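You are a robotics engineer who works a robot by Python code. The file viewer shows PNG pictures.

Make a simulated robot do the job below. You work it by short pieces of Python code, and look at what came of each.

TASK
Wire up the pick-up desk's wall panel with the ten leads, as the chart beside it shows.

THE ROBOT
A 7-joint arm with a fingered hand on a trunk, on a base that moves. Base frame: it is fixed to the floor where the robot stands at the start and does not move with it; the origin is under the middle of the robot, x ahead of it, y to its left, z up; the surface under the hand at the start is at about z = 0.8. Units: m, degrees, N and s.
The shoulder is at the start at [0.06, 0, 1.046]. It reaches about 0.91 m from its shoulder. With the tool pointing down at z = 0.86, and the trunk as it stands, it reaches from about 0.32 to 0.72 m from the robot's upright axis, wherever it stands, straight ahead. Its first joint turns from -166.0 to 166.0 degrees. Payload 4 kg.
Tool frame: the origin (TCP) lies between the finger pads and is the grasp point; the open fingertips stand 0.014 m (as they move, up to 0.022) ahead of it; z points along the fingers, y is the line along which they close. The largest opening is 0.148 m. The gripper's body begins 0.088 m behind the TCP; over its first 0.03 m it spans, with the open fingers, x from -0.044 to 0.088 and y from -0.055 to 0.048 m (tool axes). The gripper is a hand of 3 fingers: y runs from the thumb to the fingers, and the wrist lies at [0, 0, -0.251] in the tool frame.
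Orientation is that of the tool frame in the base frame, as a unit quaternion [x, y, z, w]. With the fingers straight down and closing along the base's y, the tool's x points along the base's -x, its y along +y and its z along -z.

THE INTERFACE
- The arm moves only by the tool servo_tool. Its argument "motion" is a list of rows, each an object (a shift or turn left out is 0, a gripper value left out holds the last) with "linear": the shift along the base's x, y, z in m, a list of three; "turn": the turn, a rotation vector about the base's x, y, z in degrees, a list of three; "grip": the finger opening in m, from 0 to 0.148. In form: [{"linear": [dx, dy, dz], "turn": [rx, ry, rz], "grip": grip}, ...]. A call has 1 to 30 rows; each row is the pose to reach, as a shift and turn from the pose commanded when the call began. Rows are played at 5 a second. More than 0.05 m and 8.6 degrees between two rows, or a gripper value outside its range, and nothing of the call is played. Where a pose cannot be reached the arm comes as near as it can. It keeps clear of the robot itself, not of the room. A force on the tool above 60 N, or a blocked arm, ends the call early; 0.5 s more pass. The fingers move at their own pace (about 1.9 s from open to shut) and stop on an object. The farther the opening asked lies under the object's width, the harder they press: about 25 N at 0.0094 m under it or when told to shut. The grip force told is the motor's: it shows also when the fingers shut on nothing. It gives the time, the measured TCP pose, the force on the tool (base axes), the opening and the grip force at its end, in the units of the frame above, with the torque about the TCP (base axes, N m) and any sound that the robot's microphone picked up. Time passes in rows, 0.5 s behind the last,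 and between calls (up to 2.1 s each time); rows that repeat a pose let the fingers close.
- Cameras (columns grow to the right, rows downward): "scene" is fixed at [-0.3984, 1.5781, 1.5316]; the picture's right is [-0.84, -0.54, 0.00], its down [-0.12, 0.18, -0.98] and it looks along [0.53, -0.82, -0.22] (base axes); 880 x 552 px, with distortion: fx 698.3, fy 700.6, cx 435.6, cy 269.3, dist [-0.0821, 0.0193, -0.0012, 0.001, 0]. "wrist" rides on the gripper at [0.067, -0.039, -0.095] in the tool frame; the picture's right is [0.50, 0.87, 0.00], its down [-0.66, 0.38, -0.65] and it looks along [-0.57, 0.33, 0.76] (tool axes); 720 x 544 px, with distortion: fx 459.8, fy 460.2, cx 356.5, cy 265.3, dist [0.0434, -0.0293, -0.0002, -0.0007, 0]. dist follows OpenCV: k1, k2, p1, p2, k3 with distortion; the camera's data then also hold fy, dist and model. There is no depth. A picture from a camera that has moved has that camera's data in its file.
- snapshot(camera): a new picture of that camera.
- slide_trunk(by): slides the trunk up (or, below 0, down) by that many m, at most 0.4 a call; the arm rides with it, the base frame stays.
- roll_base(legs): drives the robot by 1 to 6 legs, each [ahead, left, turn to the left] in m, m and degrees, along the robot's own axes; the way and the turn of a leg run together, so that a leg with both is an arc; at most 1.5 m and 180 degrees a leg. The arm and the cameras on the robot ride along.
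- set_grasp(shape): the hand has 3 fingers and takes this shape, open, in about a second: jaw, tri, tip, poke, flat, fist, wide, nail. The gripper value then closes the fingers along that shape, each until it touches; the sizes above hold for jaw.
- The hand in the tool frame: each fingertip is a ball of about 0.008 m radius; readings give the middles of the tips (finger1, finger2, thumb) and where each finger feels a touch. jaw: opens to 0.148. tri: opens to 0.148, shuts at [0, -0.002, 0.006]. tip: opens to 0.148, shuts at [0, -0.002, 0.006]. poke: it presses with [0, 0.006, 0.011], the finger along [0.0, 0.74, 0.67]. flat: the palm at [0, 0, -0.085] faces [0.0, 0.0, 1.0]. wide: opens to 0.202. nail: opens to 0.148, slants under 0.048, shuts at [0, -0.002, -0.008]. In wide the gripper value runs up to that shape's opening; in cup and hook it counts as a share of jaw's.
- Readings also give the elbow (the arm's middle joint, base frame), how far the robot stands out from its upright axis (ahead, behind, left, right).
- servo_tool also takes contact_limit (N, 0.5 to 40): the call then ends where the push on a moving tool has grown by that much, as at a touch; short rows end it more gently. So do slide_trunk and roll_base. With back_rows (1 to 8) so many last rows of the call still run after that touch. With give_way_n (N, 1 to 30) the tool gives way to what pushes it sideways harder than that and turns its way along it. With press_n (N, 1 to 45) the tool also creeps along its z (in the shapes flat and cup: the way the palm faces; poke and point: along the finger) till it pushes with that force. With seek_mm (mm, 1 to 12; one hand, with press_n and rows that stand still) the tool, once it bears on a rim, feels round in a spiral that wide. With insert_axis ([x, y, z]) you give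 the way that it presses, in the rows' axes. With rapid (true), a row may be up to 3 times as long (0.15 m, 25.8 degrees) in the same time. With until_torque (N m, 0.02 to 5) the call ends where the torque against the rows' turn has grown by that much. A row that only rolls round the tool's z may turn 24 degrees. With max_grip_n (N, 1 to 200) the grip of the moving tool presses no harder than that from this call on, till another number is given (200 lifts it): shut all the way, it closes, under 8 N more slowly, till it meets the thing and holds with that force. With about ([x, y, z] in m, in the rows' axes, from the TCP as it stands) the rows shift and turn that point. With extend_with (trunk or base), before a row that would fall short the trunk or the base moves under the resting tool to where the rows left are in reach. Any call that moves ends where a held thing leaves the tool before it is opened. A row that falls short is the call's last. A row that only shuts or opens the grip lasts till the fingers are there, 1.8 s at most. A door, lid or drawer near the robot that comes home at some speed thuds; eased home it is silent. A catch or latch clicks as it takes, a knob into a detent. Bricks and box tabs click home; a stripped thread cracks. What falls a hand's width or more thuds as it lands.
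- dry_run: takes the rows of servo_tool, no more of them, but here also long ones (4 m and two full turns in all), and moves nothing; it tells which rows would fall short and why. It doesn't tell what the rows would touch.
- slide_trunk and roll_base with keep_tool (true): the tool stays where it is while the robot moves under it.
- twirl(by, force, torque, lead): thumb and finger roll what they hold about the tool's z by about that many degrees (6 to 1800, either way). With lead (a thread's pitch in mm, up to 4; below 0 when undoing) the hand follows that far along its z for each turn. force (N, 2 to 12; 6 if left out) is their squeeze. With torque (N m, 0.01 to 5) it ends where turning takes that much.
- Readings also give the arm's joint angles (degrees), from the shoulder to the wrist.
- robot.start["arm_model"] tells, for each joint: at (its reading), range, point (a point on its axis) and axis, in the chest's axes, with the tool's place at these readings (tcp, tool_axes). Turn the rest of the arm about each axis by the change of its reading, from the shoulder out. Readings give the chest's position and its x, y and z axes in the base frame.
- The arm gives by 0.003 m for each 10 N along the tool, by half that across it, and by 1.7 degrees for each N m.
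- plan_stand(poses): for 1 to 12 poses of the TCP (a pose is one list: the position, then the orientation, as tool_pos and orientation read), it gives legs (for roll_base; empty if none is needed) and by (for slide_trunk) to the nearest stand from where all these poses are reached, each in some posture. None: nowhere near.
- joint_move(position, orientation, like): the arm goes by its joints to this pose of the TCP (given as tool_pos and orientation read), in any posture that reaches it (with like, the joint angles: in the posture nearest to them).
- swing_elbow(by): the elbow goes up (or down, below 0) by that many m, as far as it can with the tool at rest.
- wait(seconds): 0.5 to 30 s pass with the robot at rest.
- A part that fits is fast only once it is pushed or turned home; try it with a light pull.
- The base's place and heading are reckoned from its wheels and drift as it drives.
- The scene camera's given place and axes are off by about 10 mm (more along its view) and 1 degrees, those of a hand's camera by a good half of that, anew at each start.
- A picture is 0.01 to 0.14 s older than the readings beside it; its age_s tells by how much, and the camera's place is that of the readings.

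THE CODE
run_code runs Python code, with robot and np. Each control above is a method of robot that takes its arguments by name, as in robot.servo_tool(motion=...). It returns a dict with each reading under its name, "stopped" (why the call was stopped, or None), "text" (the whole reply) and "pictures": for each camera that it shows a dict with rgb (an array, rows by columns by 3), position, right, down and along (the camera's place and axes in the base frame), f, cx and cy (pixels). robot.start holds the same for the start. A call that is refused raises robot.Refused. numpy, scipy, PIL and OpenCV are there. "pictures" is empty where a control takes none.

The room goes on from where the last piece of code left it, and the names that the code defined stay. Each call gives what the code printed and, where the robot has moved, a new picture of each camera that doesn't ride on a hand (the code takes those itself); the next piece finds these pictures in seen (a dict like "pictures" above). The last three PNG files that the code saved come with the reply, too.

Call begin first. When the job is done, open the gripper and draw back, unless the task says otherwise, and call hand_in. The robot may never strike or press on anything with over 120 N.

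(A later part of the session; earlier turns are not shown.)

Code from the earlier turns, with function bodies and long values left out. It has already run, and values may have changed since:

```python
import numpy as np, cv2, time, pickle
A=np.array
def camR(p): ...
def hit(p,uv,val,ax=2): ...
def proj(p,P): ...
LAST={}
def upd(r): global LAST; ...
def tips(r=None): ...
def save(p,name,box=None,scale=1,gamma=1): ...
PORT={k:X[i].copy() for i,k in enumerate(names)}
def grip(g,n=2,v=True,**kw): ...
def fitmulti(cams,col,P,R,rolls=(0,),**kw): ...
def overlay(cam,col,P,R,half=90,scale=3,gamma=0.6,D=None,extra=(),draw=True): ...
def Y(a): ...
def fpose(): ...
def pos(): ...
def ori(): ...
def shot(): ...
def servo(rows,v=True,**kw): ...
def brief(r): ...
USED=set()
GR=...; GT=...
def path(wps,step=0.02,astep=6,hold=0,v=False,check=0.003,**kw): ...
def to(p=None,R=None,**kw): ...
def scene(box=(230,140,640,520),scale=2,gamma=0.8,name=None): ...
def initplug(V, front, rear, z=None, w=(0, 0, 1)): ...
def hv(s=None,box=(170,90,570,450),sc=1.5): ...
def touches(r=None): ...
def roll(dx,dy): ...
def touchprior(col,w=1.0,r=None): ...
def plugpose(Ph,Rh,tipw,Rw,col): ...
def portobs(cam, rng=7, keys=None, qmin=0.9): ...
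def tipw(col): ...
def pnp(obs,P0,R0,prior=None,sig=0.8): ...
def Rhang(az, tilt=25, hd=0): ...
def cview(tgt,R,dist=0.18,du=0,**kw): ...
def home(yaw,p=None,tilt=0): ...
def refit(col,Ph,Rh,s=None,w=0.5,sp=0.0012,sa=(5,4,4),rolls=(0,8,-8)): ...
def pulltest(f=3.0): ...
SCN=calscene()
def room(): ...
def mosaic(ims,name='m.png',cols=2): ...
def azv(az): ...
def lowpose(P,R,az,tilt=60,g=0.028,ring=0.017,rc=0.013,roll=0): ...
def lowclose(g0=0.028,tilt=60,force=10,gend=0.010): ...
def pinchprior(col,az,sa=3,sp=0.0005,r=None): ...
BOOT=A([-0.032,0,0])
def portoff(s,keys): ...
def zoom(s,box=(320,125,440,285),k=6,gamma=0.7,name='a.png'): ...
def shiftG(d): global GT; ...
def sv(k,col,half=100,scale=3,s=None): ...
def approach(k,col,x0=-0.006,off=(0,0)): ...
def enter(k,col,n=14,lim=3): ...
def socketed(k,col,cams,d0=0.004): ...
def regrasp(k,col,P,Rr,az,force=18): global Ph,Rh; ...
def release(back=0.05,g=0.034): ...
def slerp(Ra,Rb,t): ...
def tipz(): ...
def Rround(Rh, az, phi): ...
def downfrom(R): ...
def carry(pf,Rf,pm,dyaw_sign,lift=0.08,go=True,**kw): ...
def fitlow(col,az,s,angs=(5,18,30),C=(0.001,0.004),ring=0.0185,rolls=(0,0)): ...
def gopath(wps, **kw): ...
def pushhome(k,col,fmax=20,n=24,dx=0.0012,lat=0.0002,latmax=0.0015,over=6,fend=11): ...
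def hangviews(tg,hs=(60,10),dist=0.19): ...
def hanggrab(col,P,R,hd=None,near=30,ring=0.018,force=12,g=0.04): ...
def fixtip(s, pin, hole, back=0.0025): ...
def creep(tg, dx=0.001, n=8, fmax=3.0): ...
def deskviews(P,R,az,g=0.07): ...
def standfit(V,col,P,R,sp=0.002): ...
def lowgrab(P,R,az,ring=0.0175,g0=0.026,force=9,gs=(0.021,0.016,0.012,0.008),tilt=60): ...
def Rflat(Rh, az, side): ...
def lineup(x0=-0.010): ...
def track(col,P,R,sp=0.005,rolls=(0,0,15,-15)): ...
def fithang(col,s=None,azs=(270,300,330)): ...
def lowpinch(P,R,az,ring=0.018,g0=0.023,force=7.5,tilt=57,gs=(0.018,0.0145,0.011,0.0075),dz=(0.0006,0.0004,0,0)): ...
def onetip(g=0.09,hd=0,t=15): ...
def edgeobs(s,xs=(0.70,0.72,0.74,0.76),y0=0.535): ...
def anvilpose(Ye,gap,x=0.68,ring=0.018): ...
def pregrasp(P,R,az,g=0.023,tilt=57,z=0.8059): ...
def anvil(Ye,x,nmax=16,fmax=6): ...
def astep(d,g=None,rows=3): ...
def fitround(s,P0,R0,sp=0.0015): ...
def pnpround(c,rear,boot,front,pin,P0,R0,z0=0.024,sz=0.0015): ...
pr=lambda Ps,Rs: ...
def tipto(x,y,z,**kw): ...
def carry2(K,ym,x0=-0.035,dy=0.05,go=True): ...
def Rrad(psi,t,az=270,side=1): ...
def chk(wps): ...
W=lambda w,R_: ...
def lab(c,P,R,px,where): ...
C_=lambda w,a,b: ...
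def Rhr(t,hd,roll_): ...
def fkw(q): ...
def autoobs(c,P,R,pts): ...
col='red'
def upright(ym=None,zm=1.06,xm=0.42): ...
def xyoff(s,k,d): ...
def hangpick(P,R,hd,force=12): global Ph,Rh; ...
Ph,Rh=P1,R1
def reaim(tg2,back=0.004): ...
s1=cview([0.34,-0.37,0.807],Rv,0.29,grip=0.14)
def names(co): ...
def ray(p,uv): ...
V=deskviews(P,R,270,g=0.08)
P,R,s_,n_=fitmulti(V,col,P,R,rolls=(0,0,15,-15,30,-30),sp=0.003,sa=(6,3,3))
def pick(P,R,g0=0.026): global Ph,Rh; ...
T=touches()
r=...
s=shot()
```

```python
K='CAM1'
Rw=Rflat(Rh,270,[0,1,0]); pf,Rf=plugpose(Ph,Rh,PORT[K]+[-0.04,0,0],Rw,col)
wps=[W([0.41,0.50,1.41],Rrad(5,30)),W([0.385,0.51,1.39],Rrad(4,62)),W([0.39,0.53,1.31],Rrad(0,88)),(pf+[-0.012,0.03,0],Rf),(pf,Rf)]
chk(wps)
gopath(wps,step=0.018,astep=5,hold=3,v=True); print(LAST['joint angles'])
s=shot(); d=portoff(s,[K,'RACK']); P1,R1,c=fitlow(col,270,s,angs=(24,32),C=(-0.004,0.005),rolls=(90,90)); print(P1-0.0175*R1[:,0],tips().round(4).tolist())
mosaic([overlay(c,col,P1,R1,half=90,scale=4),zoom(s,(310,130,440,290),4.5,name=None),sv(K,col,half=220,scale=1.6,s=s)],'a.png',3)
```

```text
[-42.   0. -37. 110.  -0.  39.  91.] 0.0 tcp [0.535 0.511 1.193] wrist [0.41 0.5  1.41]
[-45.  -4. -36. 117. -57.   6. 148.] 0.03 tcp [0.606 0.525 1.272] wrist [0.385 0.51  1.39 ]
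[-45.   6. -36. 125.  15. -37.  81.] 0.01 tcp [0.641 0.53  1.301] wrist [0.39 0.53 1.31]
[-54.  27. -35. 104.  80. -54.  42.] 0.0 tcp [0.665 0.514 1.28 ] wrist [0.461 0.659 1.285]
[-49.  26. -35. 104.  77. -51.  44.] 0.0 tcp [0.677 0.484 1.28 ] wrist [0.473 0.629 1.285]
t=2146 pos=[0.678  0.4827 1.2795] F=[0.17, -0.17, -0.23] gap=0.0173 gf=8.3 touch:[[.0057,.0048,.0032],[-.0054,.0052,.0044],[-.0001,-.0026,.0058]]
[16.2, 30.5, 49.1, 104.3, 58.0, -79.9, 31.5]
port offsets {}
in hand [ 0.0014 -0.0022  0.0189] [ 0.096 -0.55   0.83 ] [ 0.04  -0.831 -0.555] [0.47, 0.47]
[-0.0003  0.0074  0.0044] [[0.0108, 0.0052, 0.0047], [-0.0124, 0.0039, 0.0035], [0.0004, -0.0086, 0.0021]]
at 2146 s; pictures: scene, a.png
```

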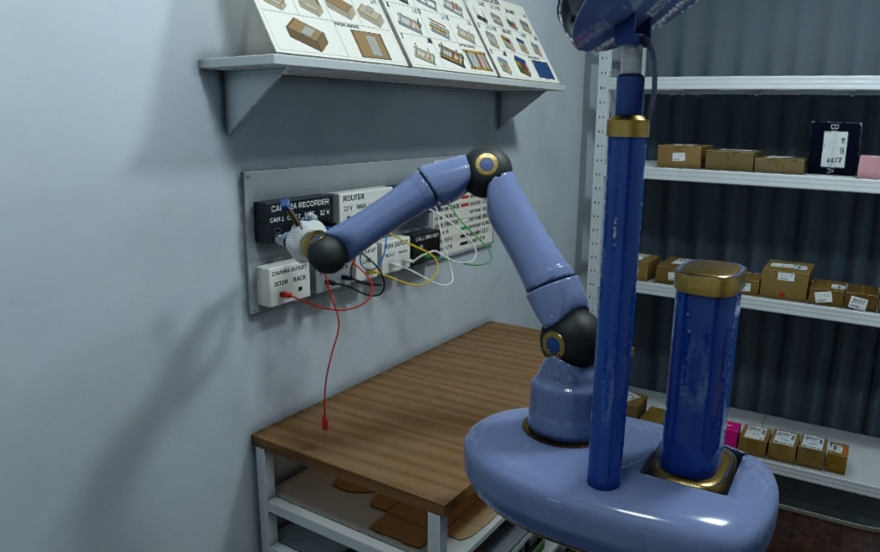

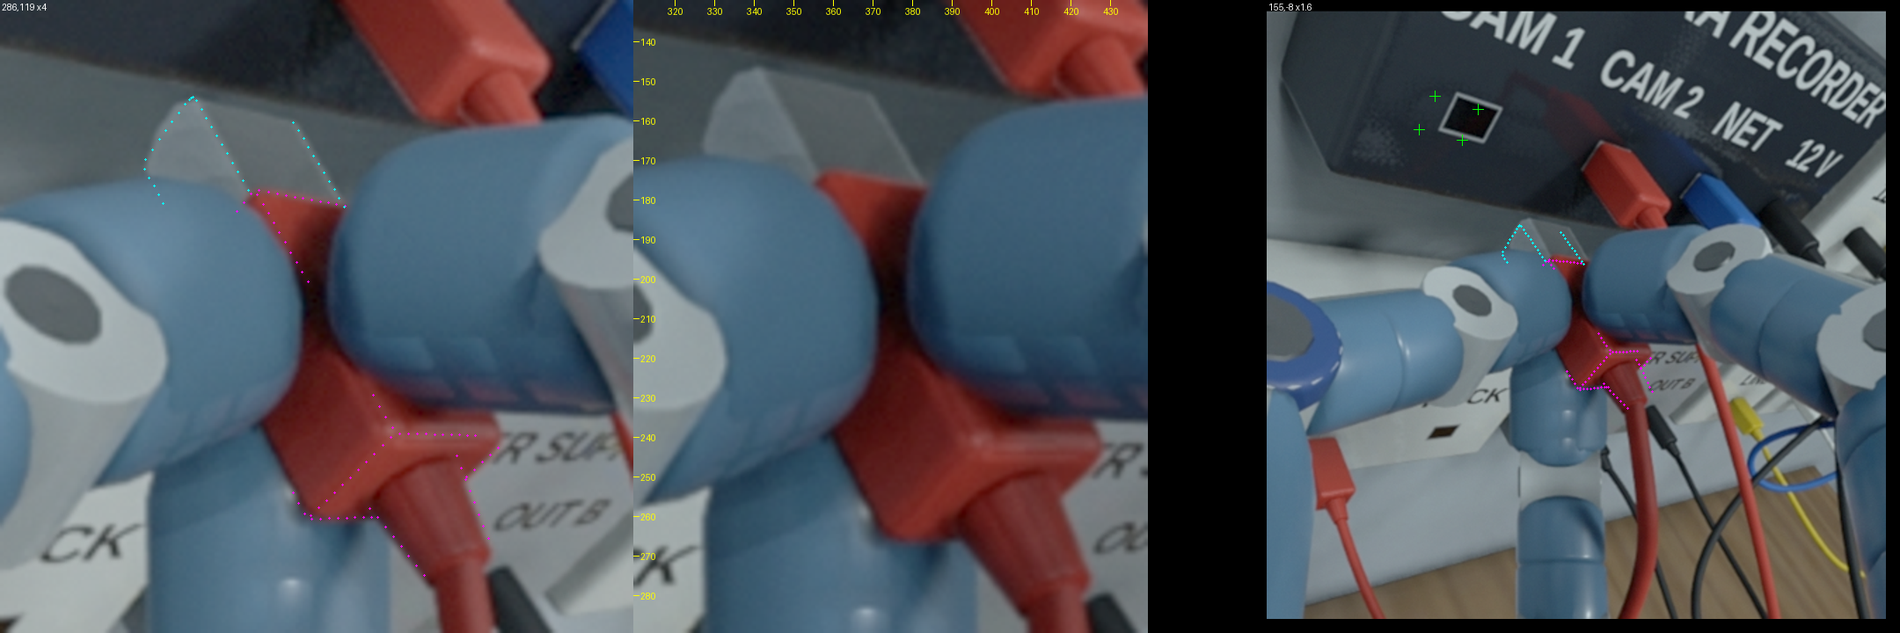

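```python
o=portobs(s,22,keys=[K,'RACK'],qmin=0.7); print(o)
for k,uv in o.items(): dd=hit(s,uv,PORT[k][0],0)-PORT[k]; print(k,(dd*1000).round(1),(xyoff(s,k,dd)*1000).round(1))
dd=hit(s,o[K],PORT[K][0],0)-PORT[K]; shiftG(xyoff(s,K,dd))
Ph,Rh=P1,R1; Rw=Rflat(Rh,270,[0,1,0])
approach(K,col,x0=-0.014); s=shot(); d=portoff(s,[K,'RACK']); P1,R1,c=refit(col,Ph,Rh,s=s,rolls=(0,4,-4),sa=(3,3,3))
mosaic([sv(K,col,half=100,scale=4,s=s),zoom(s,(290,100,440,290),4.5,name=None)],'a.png')
```

```text
{'CAM1': array([299.7674,  76.0274])}
CAM1 [ 0.  -5.7  1.7] [ 3.5 -8.5  0. ]
tip-port [-14.4  -1.4   0.1]
port offsets {'CAM1': array([0.6, 0.5])}
in hand [ 0.0011 -0.0021  0.0193] [ 0.11  -0.545  0.831] [ 0.093 -0.827 -0.555] 0.45
at 2151 s; pictures: scene, a.png
```

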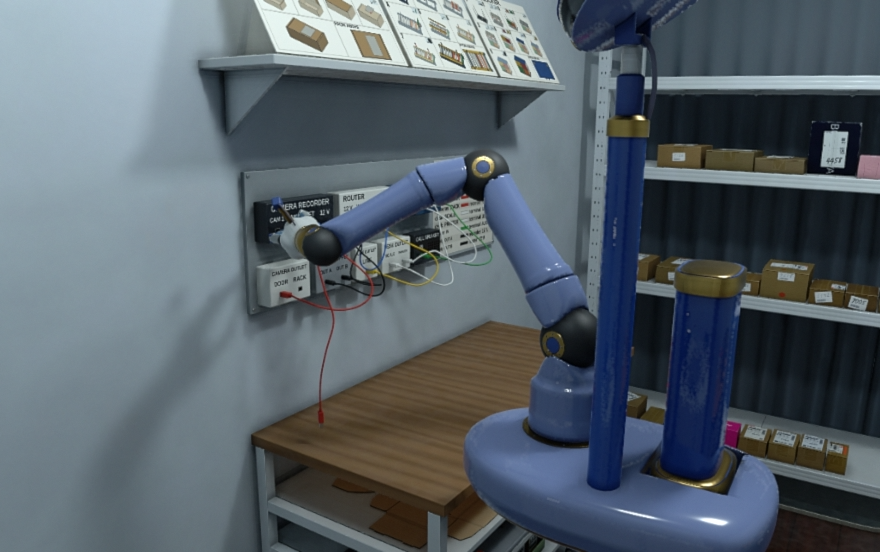

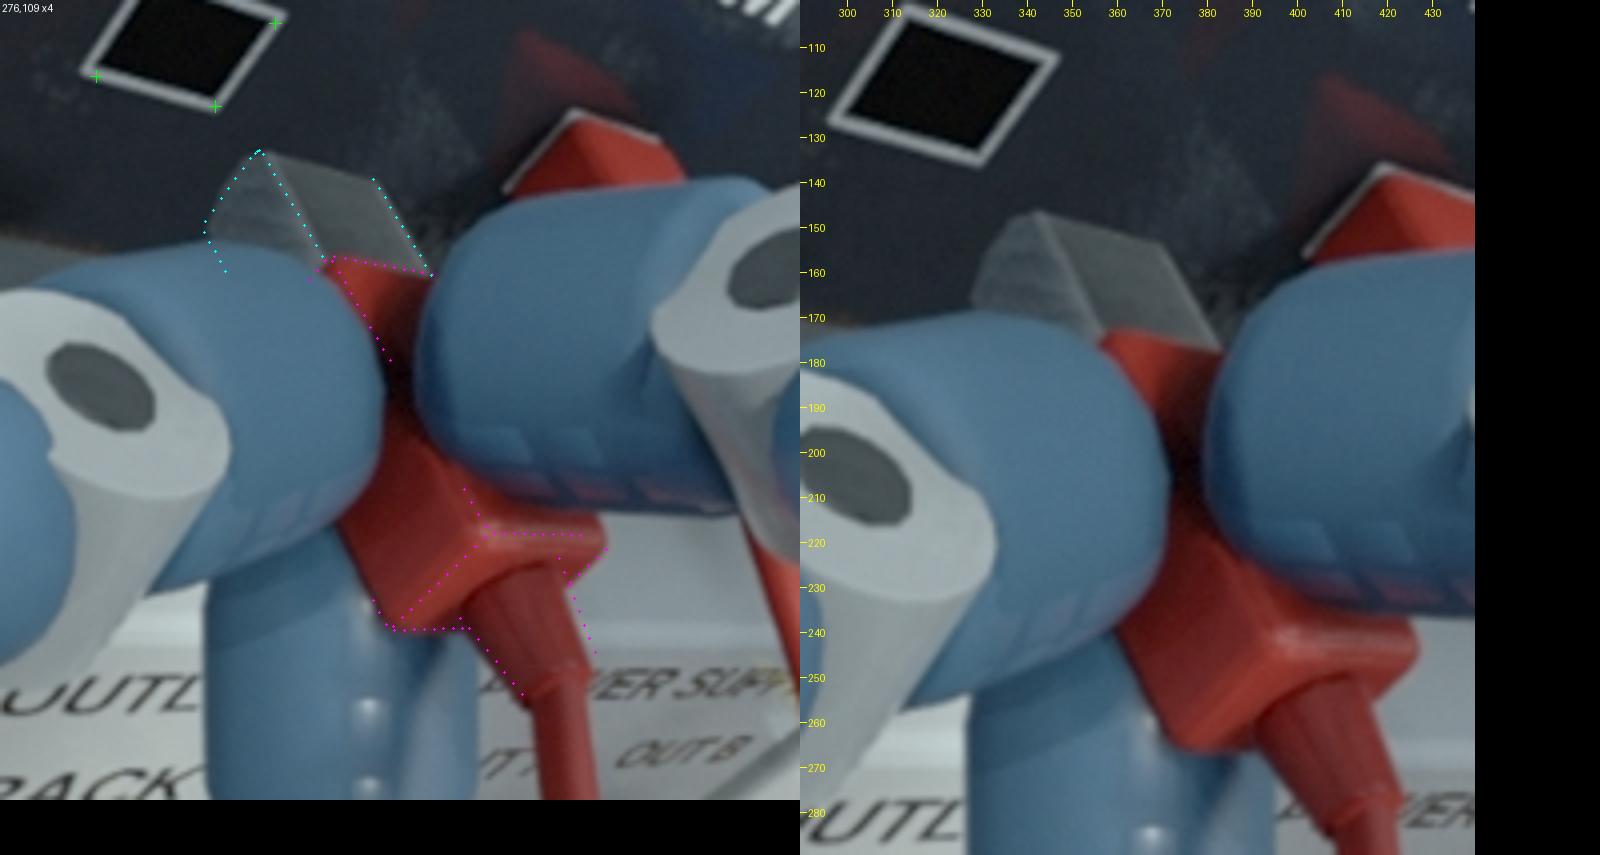

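```python
tg,im=lineup(x0=-0.012); creep(tg,n=12,fmax=4)
s=shot(); mosaic([im,sv(K,col,half=75,scale=5,s=s)],'a.png'); print(((tipw(col)-PORT[K])*1000).round(1),brief(LAST))
```

```text
tip-port [-12.1   0.1   0.2]
port offsets {'CAM1': array([1.1, 0.1])}
-1.8,-0.2,-0.2:0.1 | -1.0,1.0,1.0:0.1 | 0.3,-1.1,0.2:-0.0 | 1.1,-0.1,-0.2:0.1 | 1.8,0.2,-0.8:-0.2 | 2.0,0.2,-0.2:-0.1 | 3.6,0.5,1.2:-0.1 | 3.8,0.6,-0.5:0.1 | 4.6,-0.1,0.6:1.5 | 5.3,-0.9,0.1:2.3 | 5.6,-0.8,0.4:2.9 | 6.9,0.6,0.7:3.4
[6.9 0.5 0.7] t=2161 pos=[0.7233 0.4846 1.2814] F=[-3.43, 0.81, -0.2] gap=0.0176 gf=7.8 touch:[[.0063,.0044,.0043],[-.0062,.0046,.0042],[.0001,-.0017,.0059]]
at 2161 s; pictures: scene, a.png
```

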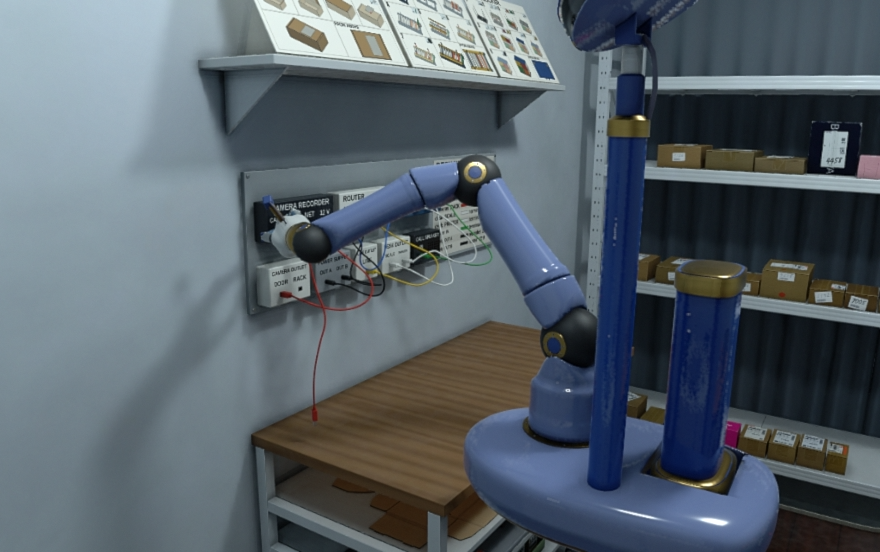

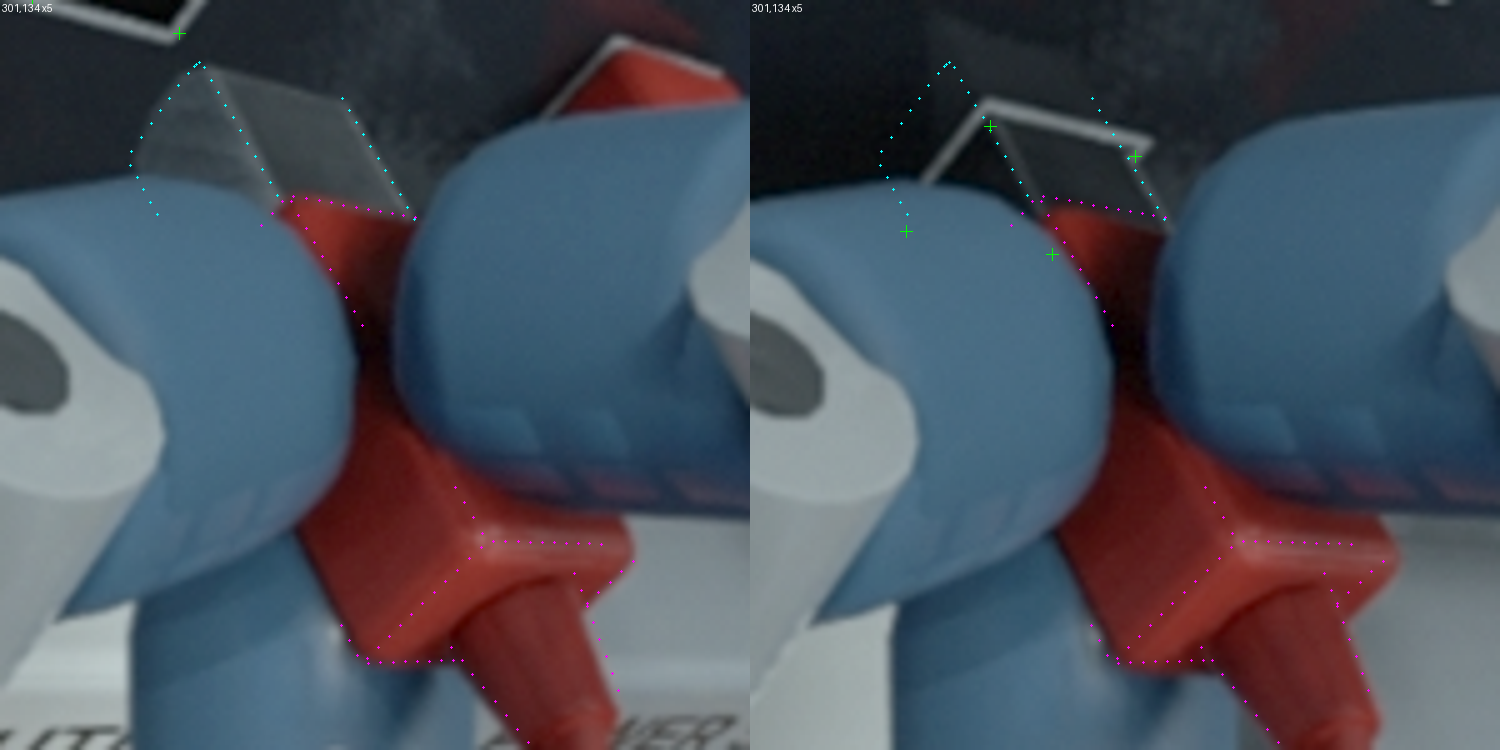

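```python
grip(0,n=2,max_grip_n=15); ok=pushhome(K,col,fmax=19,n=22,over=8,fend=13); print(ok)
im=sv(K,col,half=90,scale=3)
if ok:
    pulltest(2.0); release(back=0.02,g=0.04); USED.add(K)
    to(pos()+[-0.035,0.025,0],step=0.006,contact_limit=2.5,check=None,v=True)
s=shot(); mosaic([im,save(s,None,None,1,0.7),scene((240,170,440,440),2.0)],'a.png',3)
```

```text
t=2162 pos=[0.7239 0.4846 1.281 ] F=[-3.36, 0.41, -0.29] gap=0.0177 gf=14.8 touch:[[.0058,.0042,.0022],[-.0058,.0038,.0035],[.0001,-.0018,.004]]
8.5:3(0.1,0.1) | 10.0:3(0.8,0.1) | 10.9:5(0.8,-0.2) | 11.5:6(0.8,-0.1) | 11.8:7(1.2,-0.4) | 12.1:8(1.7,-0.8) | 12.7:9(1.0,-1.2) | 13.4:10(1.7,-0.8) | 13.9:13(1.5,-1.8) | 14.7:15(1.3,-2.1) | 15.0:16(1.8,-1.4) | 17.1:16(1.5,-0.5) | 17.1:15(1.0,-0.6) | 17.4:18(1.6,-0.8) | 21.0:11(1.5,0.9) heard: snap | 21.2:12(1.6,1.3) | 22.0:15(1.7,-1.1)
t=2175 pos=[0.7386 0.4868 1.2793] F=[-15.23, 1.67, -1.06] gap=0.0163 gf=14.8 touch:[[.0051,.0056,.0031],[-.0074,.0048,.0031],[-.0003,.0008,.0034]]
True
pull -0.2:-10.8 | -0.3:-6.8 | -0.7:-2.3 | -1.1:-1.8 | -2.4:-0.8 | -3.1:1.6 | -3.3:4.5
t=2185 pos=[0.7162 0.4858 1.2781] F=[-0.7, -0.1, -0.2] gap=0.0398 gf=0.1
t=2187 pos=[0.6805 0.5116 1.2799] F=[-0.5, 0.2, -0.2] gap=0.0389 gf=0.1
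at 2187 s; pictures: scene, a.png
```

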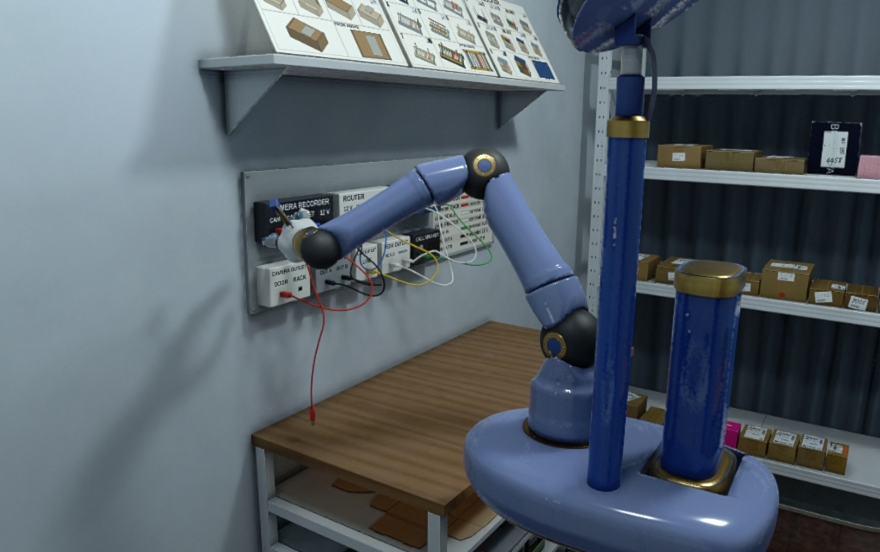

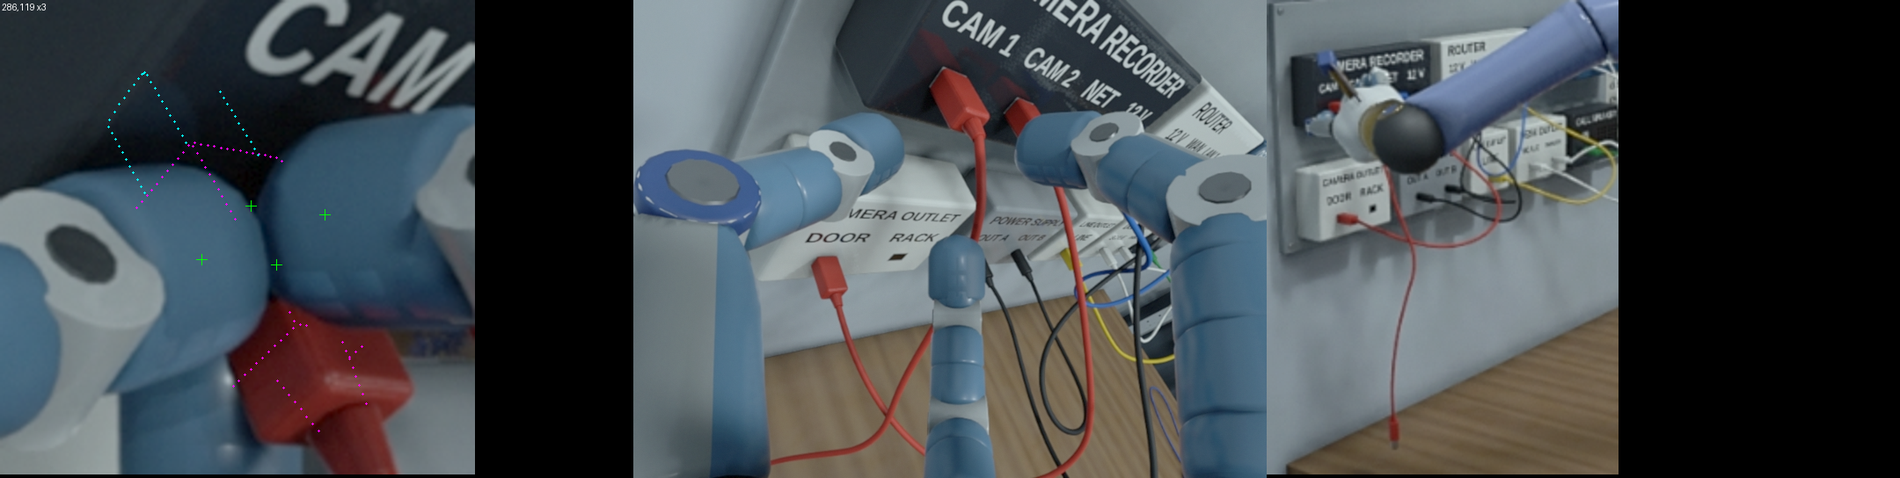

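```python
path([(pos()+[-0.03,0.02,0.01],ori()),W([0.38,0.55,1.33],Rrad(2,86)),W([0.37,0.54,1.40],Rrad(7,55)),W([0.38,0.52,1.38],Rrad(8,15))],step=0.025,astep=7,v=True)
home(0,p=[0.44,0.50,1.0])
tg=hit(SCN,(312,413),0.86); print(tg)
V=[cview(tg,Rhang(30,38,h),0.215,grip=0.09) for h in (-55,-5)]
print(LAST['joint angles'])
mosaic([zoom(v,(250,140,470,360),4,name=None) for v in V],'a.png')
```

```text
t=2192 pos=[0.4442 0.5283 1.1364] F=[-1.3, 0.7, 0.7] gap=0.0388 gf=0.0
t=2195 pos=[0.4398 0.4998 0.9996] F=[-0.2, 0.0, 0.2] gap=0.0388 gf=0.1 [-2.3, 17.6, 2.0, 119.4, -0.9, 42.9, -85.7]
[0.6721 0.4625 0.86  ]
[-34.6, 56.6, -50.2, 119.4, -48.6, -37.6, -47.6]
at 2199 s; pictures: scene, a.png
```

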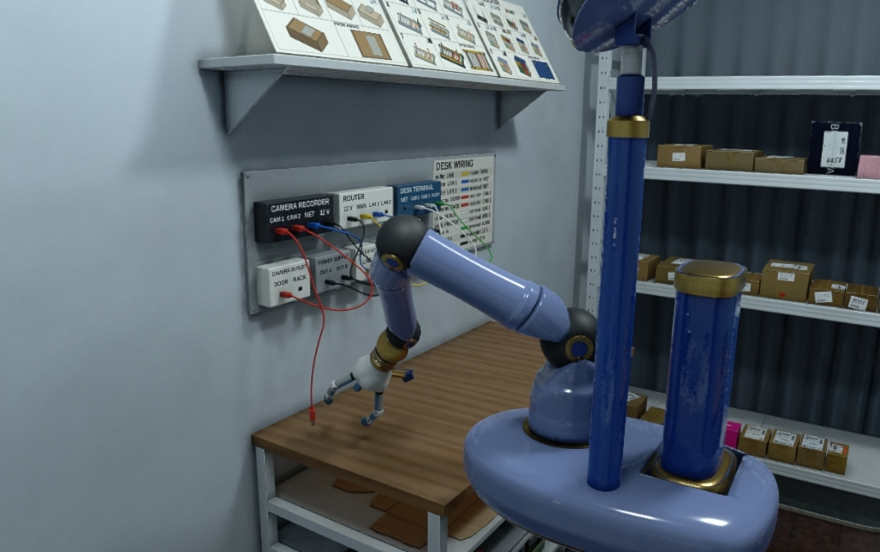

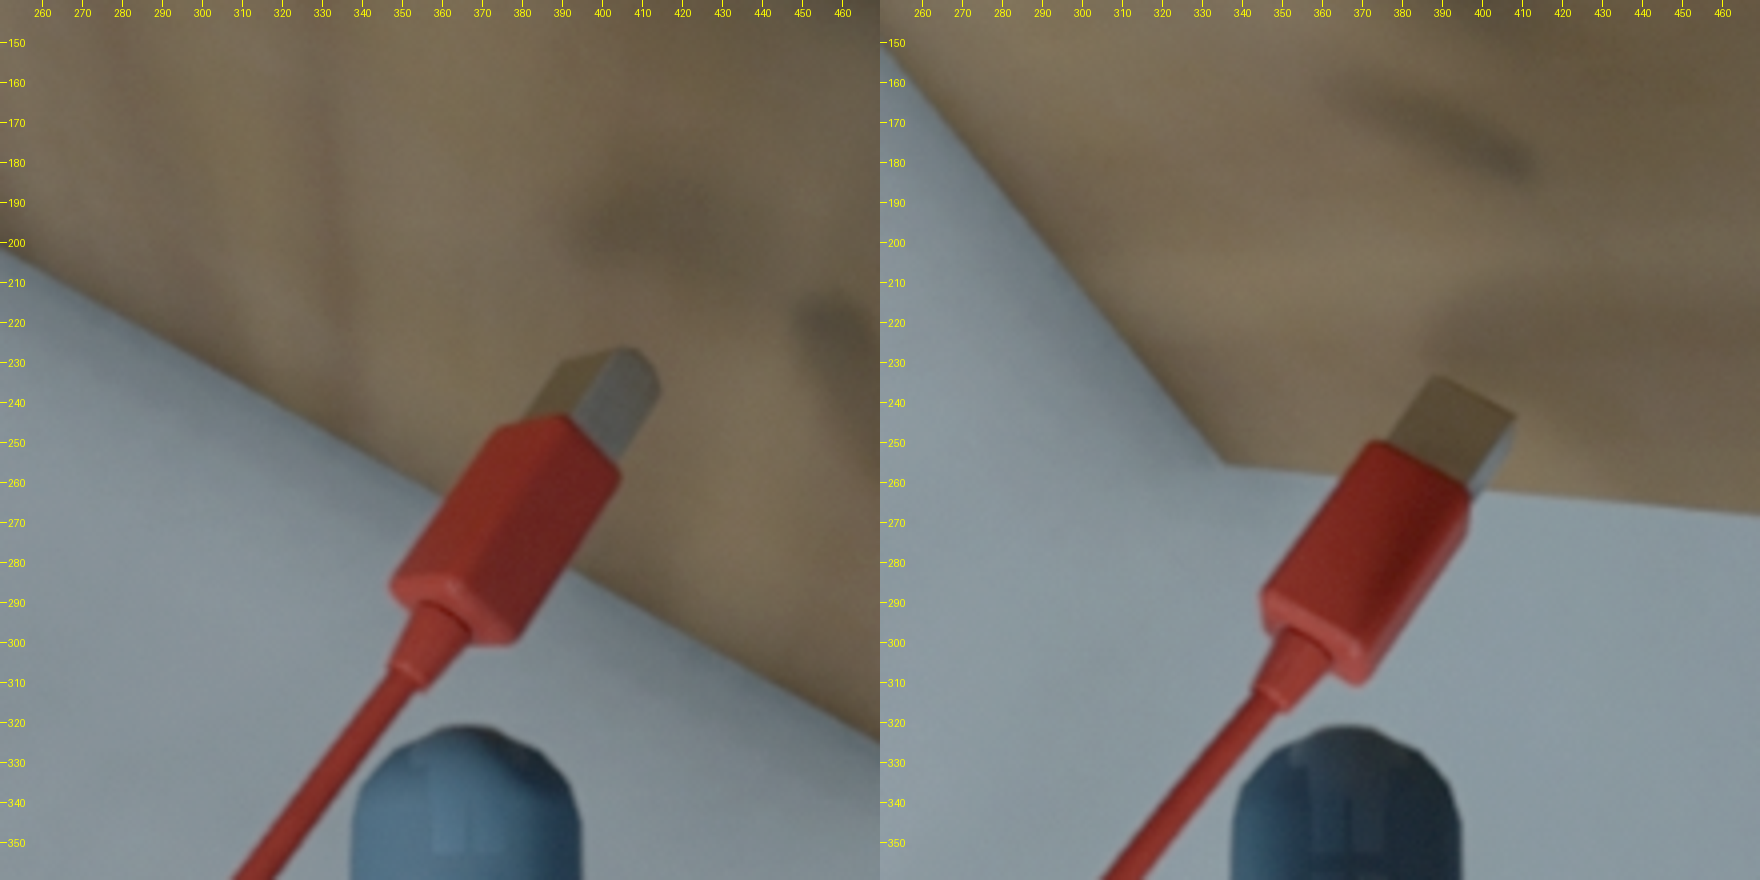

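```python
P,R=initplug(V,[(389.5,252.5),(384,260)],[(362.5,293),(357,299.5)],w=(0.82,-0.57,0)); print(P,R[:,0])
P,R,s_,n_=fitmulti(V,col,P,R,rolls=(0,0,8,-8),sp=0.001,sa=(4,2,2)); hd=np.degrees(np.arctan2(R[1,1],R[0,1])); hd=hd-180*round((hd+50)/180); print(P,R[:,0].round(3),hd,s_/n_)
ims=[overlay(v,col,P,R,half=65,scale=3.5) for v in V]
if abs(hd+35)<12: ims+=hangpick(P,R,hd)
mosaic(ims,'a.png',4)
```

```text
[0.6667 0.4729 0.8491] [-0.0046 -0.0136 -0.9999]
[0.6661 0.473  0.8494] [ 0.012  0.    -1.   ] -37.26331901795418 0.6375037440284379
[-15.7, 48.0, -4.3, 99.1, -50.2, 22.5, -24.2] [0.341, 0.5269, 1.3514]
shift [ 3.1  0.4 -2.3] [ 0.79 -0.61 -0.07] 0.64
level shift [0.6 0.2 0. ]
t=2206 pos=[0.6644 0.4735 0.8719] F=[0.06, -0.04, -0.01] gap=0.0132 gf=11.9 touch:[[.0029,.0017,.0054],[-.0071,.0027,.0076],[-.0022,-.0069,.0048]]
[[0.0071, 0.0045, 0.0019], [-0.0079, 0.0073, 0.0034], [-0.0002, -0.0085, 0.0036]]
in hand [0.0009 0.0006 0.0208] [0.317 0.132 0.939] [ 0.82   0.46  -0.341] [0.32, 0.32, 0.32]
[-0.0047 -0.0017  0.0043]
at 2206 s; pictures: scene, a.png
```

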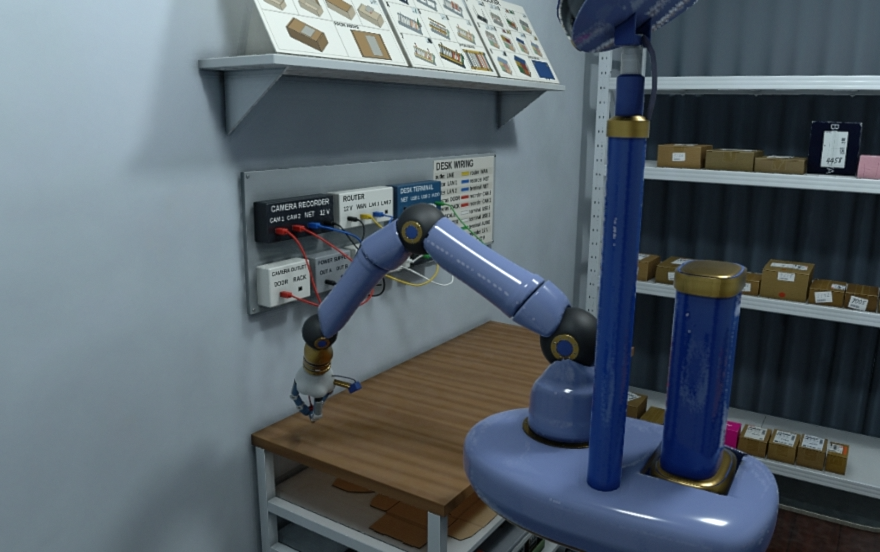

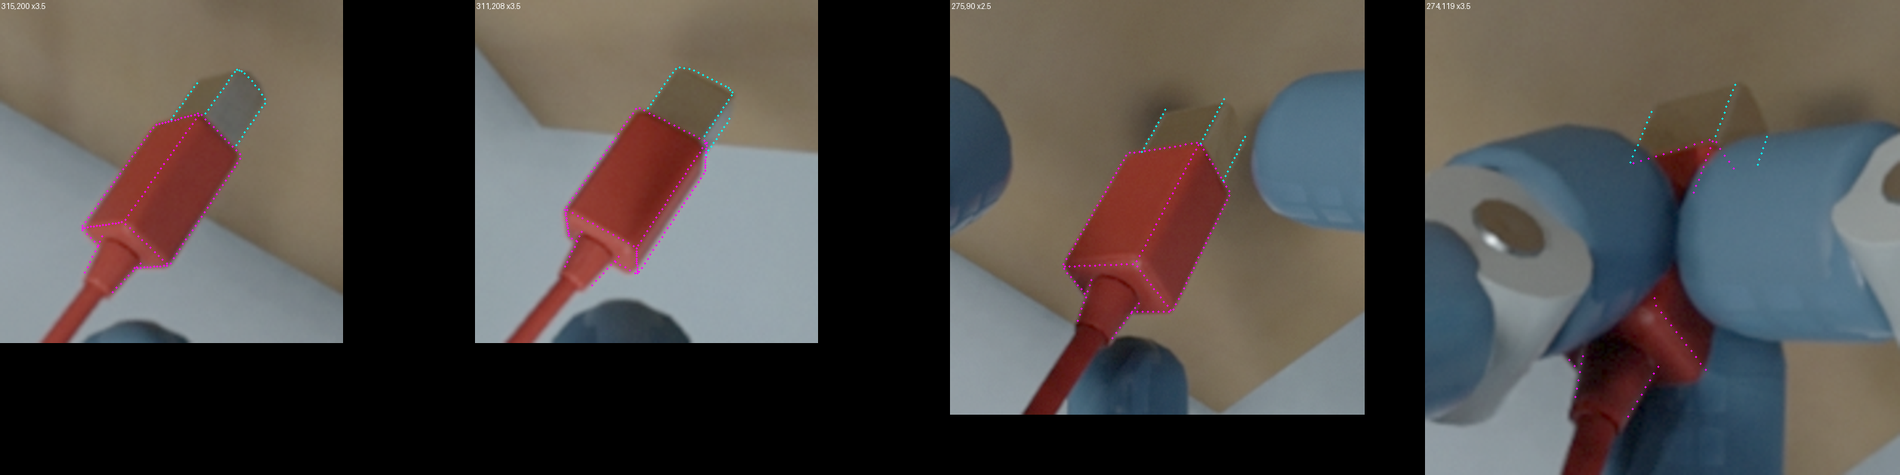

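```python
K='RACK'; Rw=Rflat(Rh,30,[0,1,0])
pf,Rf=plugpose(Ph,Rh,PORT[K]+[-0.04,0.0,0.003],Rw,col); p0,R0=fpose()
wps=[(A([0.655,0.495,0.92]),slerp(R0,Rf,0.25)),(A([0.65,0.52,0.99]),slerp(R0,Rf,0.6)),(A([0.645,0.53,1.08]),slerp(R0,Rf,0.9)),(A([0.65,0.51,1.165]),Rf)]
gopath(wps,step=0.012,astep=4,hold=1,v=True); print(LAST['joint angles'],tips().round(4).tolist())
gopath([(A([0.66,0.46,1.165]),Rf),(pf,Rf)],step=0.008,hold=3,v=True)
s=shot(); d=portoff(s,[K]); P1,R1,c=fitlow(col,30,s,angs=(12,22),C=(-0.004,0.005),rolls=(90,90)); print(P1-0.0175*R1[:,0],tips().round(4).tolist())
mosaic([overlay(c,col,P1,R1,half=90,scale=4),zoom(s,(310,130,440,290),4.5,name=None),sv(K,col,half=220,scale=1.6,s=s)],'a.png',3)
```

```text
t=2214 pos=[0.6511 0.5104 1.1654] F=[0.3, 0.4, -0.4] gap=0.0107 gf=12.4 touch:[[.0017,-.0018,.0038],[-.008,.0006,.0074],[-.0018,-.0083,.0056]]
[-75.4, 65.9, -75.0, 123.1, 35.6, -34.6, 7.9] [[0.0067, 0.0019, 0.0025], [-0.0101, 0.0051, 0.0053], [0.0001, -0.0105, 0.0051]]
t=2217 pos=[0.6734 0.4174 1.1371] F=[0.41, 0.0, -0.31] gap=0.0107 gf=12.2 touch:[[.0024,.0004,.0055],[-.0071,.0039,.0059],[-.0013,-.0067,.0052]]
port offsets {'RACK': array([-1.2,  0.2])}
in hand [0.0045 0.0041 0.0202] [0.545 0.326 0.772] [ 0.696  0.337 -0.634] [0.23, 0.31]
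[-0.005  -0.0016  0.0067] [[0.0057, 0.0033, 0.0027], [-0.0089, 0.0064, 0.0038], [-0.0003, -0.0091, 0.0035]]
at 2217 s; pictures: scene, a.png
```

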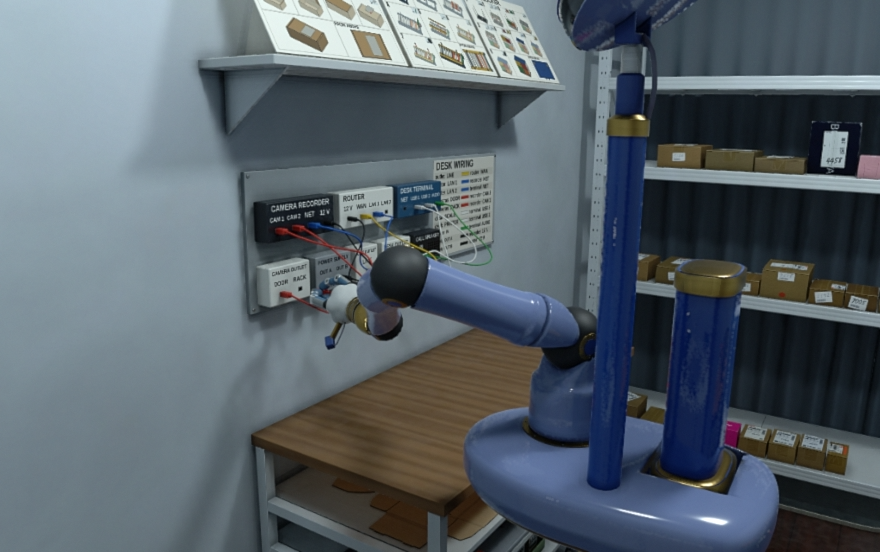

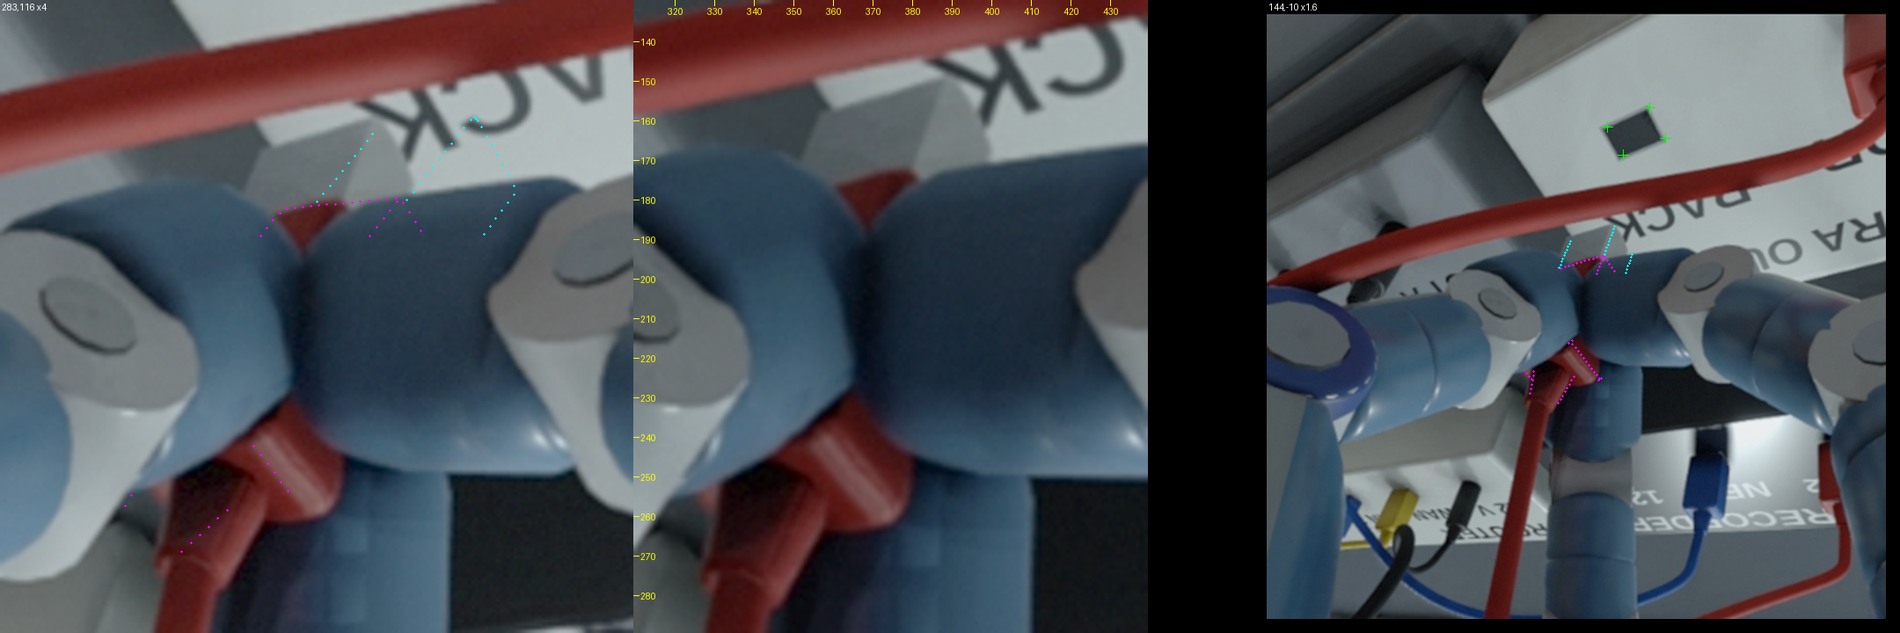

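```python
obs=autoobs(c,Ph,Rh,[('tip',(358.5,159)),('tip',(389,149.5)),('front',(379.5,172.5)),('rear',(376.5,262)),('rear',(356.5,238))])+[(c,BOOT,(338.5,275.5))]
for pr_ in (None,touchprior(col,0.3)):
    P1,R1=pnp(obs,Ph,Rh,pr_); print(P1,R1[:,0].round(3),R1[:,1].round(3),[((t-P1)@R1*1000).round(1) for t in touches()])
mosaic([overlay(c,col,P1,R1,half=80,scale=5),zoom(s,(315,140,425,290),6,gamma=0.55,name=None)],'a.png')
```

```text
pnp res [-0.  -0.5 -0.  -0.2  0.1  1.6  0.6 -1.3  0.1 -0.8 -0.8  1.2]
[-0.0008  0.001   0.0234] [0.382 0.104 0.918] [ 0.803  0.454 -0.386] [array([-15.3,   9.2,  -3.6]), array([-18.2,   3. ,   3.9]), array([-17.7,   3.1,  -8.2])]
pnp res [-0.4 -0.3  0.1 -0.4  0.4  1.1  0.8 -0.9  0.2 -1.3 -1.3  1.7]
[0.0001 0.0004 0.0216] [0.365 0.111 0.924] [ 0.807  0.457 -0.374] [array([-14. ,   7.9,  -2.3]), array([-16.7,   1.7,   5.2]), array([-16.4,   1.8,  -6.9])]
at 2217 s; pictures: a.png
```

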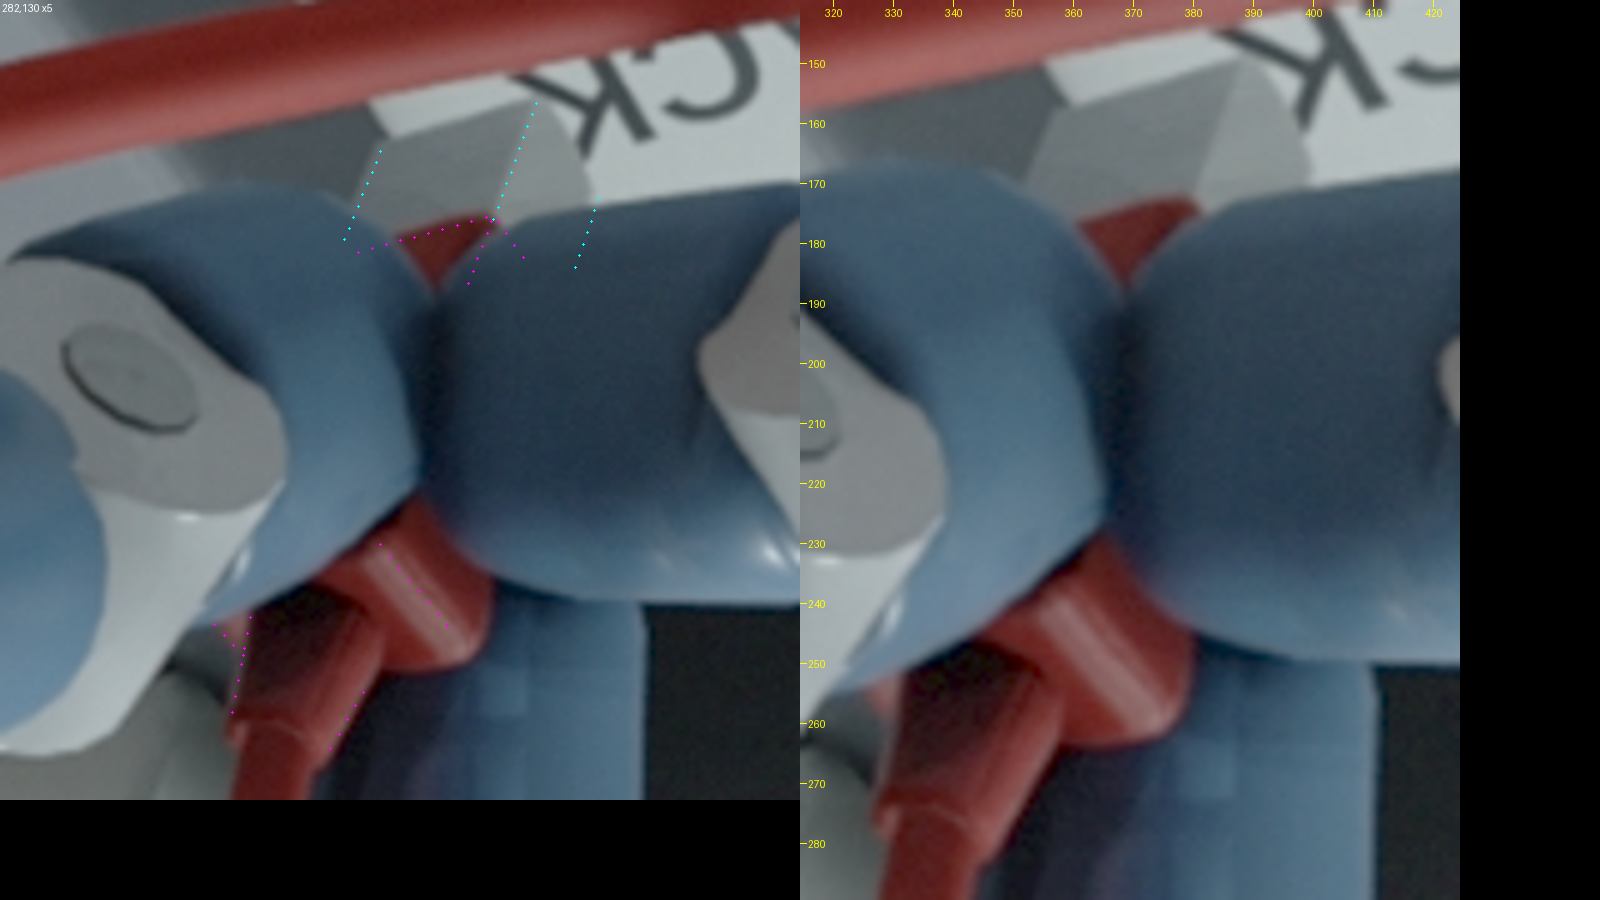

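```python
P1,R1=pnp(obs,P1,R1,pinchprior(col,30,sa=5)); print(P1,R1[:,0].round(3),R1[:,1].round(3),[((t-P1)@R1*1000).round(1) for t in touches()])
shiftG(d[K]); Ph,Rh=P1,R1; Rw=Rflat(Rh,30,[0,1,0])
tg,im=lineup(x0=-0.012); creep(tg,n=12,fmax=3.5)
s=shot(); mosaic([im,sv(K,col,half=75,scale=5,s=s)],'a.png'); print(((tipw(col)-PORT[K])*1000).round(1),brief(LAST))
```

```text
pnp res [-0.5 -0.3  0.2 -0.4  0.5  1.   0.9 -0.8  0.3 -1.5 -1.4  1.7]
[0.0003 0.0002 0.0211] [0.36  0.114 0.926] [ 0.807  0.46  -0.37 ] [array([-13.7,   7.5,  -1.9]), array([-16.3,   1.3,   5.6]), array([-16.1,   1.4,  -6.5])]
tip-port [-11.   -0.1  -0. ]
port offsets {'RACK': array([ 0.5, -0.6])}
-3.4,0.3,-0.4:0.6 | -2.6,0.7,0.5:1.0 | -0.8,-0.9,0.3:0.8 | -0.0,-0.4,0.9:1.2 | 0.9,-0.8,1.0:1.3 | 1.8,-1.0,0.5:1.4 | 1.8,-1.0,0.5:1.3 | 3.3,0.0,1.2:2.8 | 3.6,-0.2,1.5:3.2 | 3.4,-0.2,0.7:4.2
[ 3.3 -0.4  0.7] t=2227 pos=[0.7176 0.418  1.1346] F=[-4.25, -0.19, 0.21] gap=0.0107 gf=12.1 touch:[[.0022,-.0004,.0041],[-.0069,.0038,.0067],[-.001,-.0069,.0048]]
at 2227 s; pictures: scene, a.png
```

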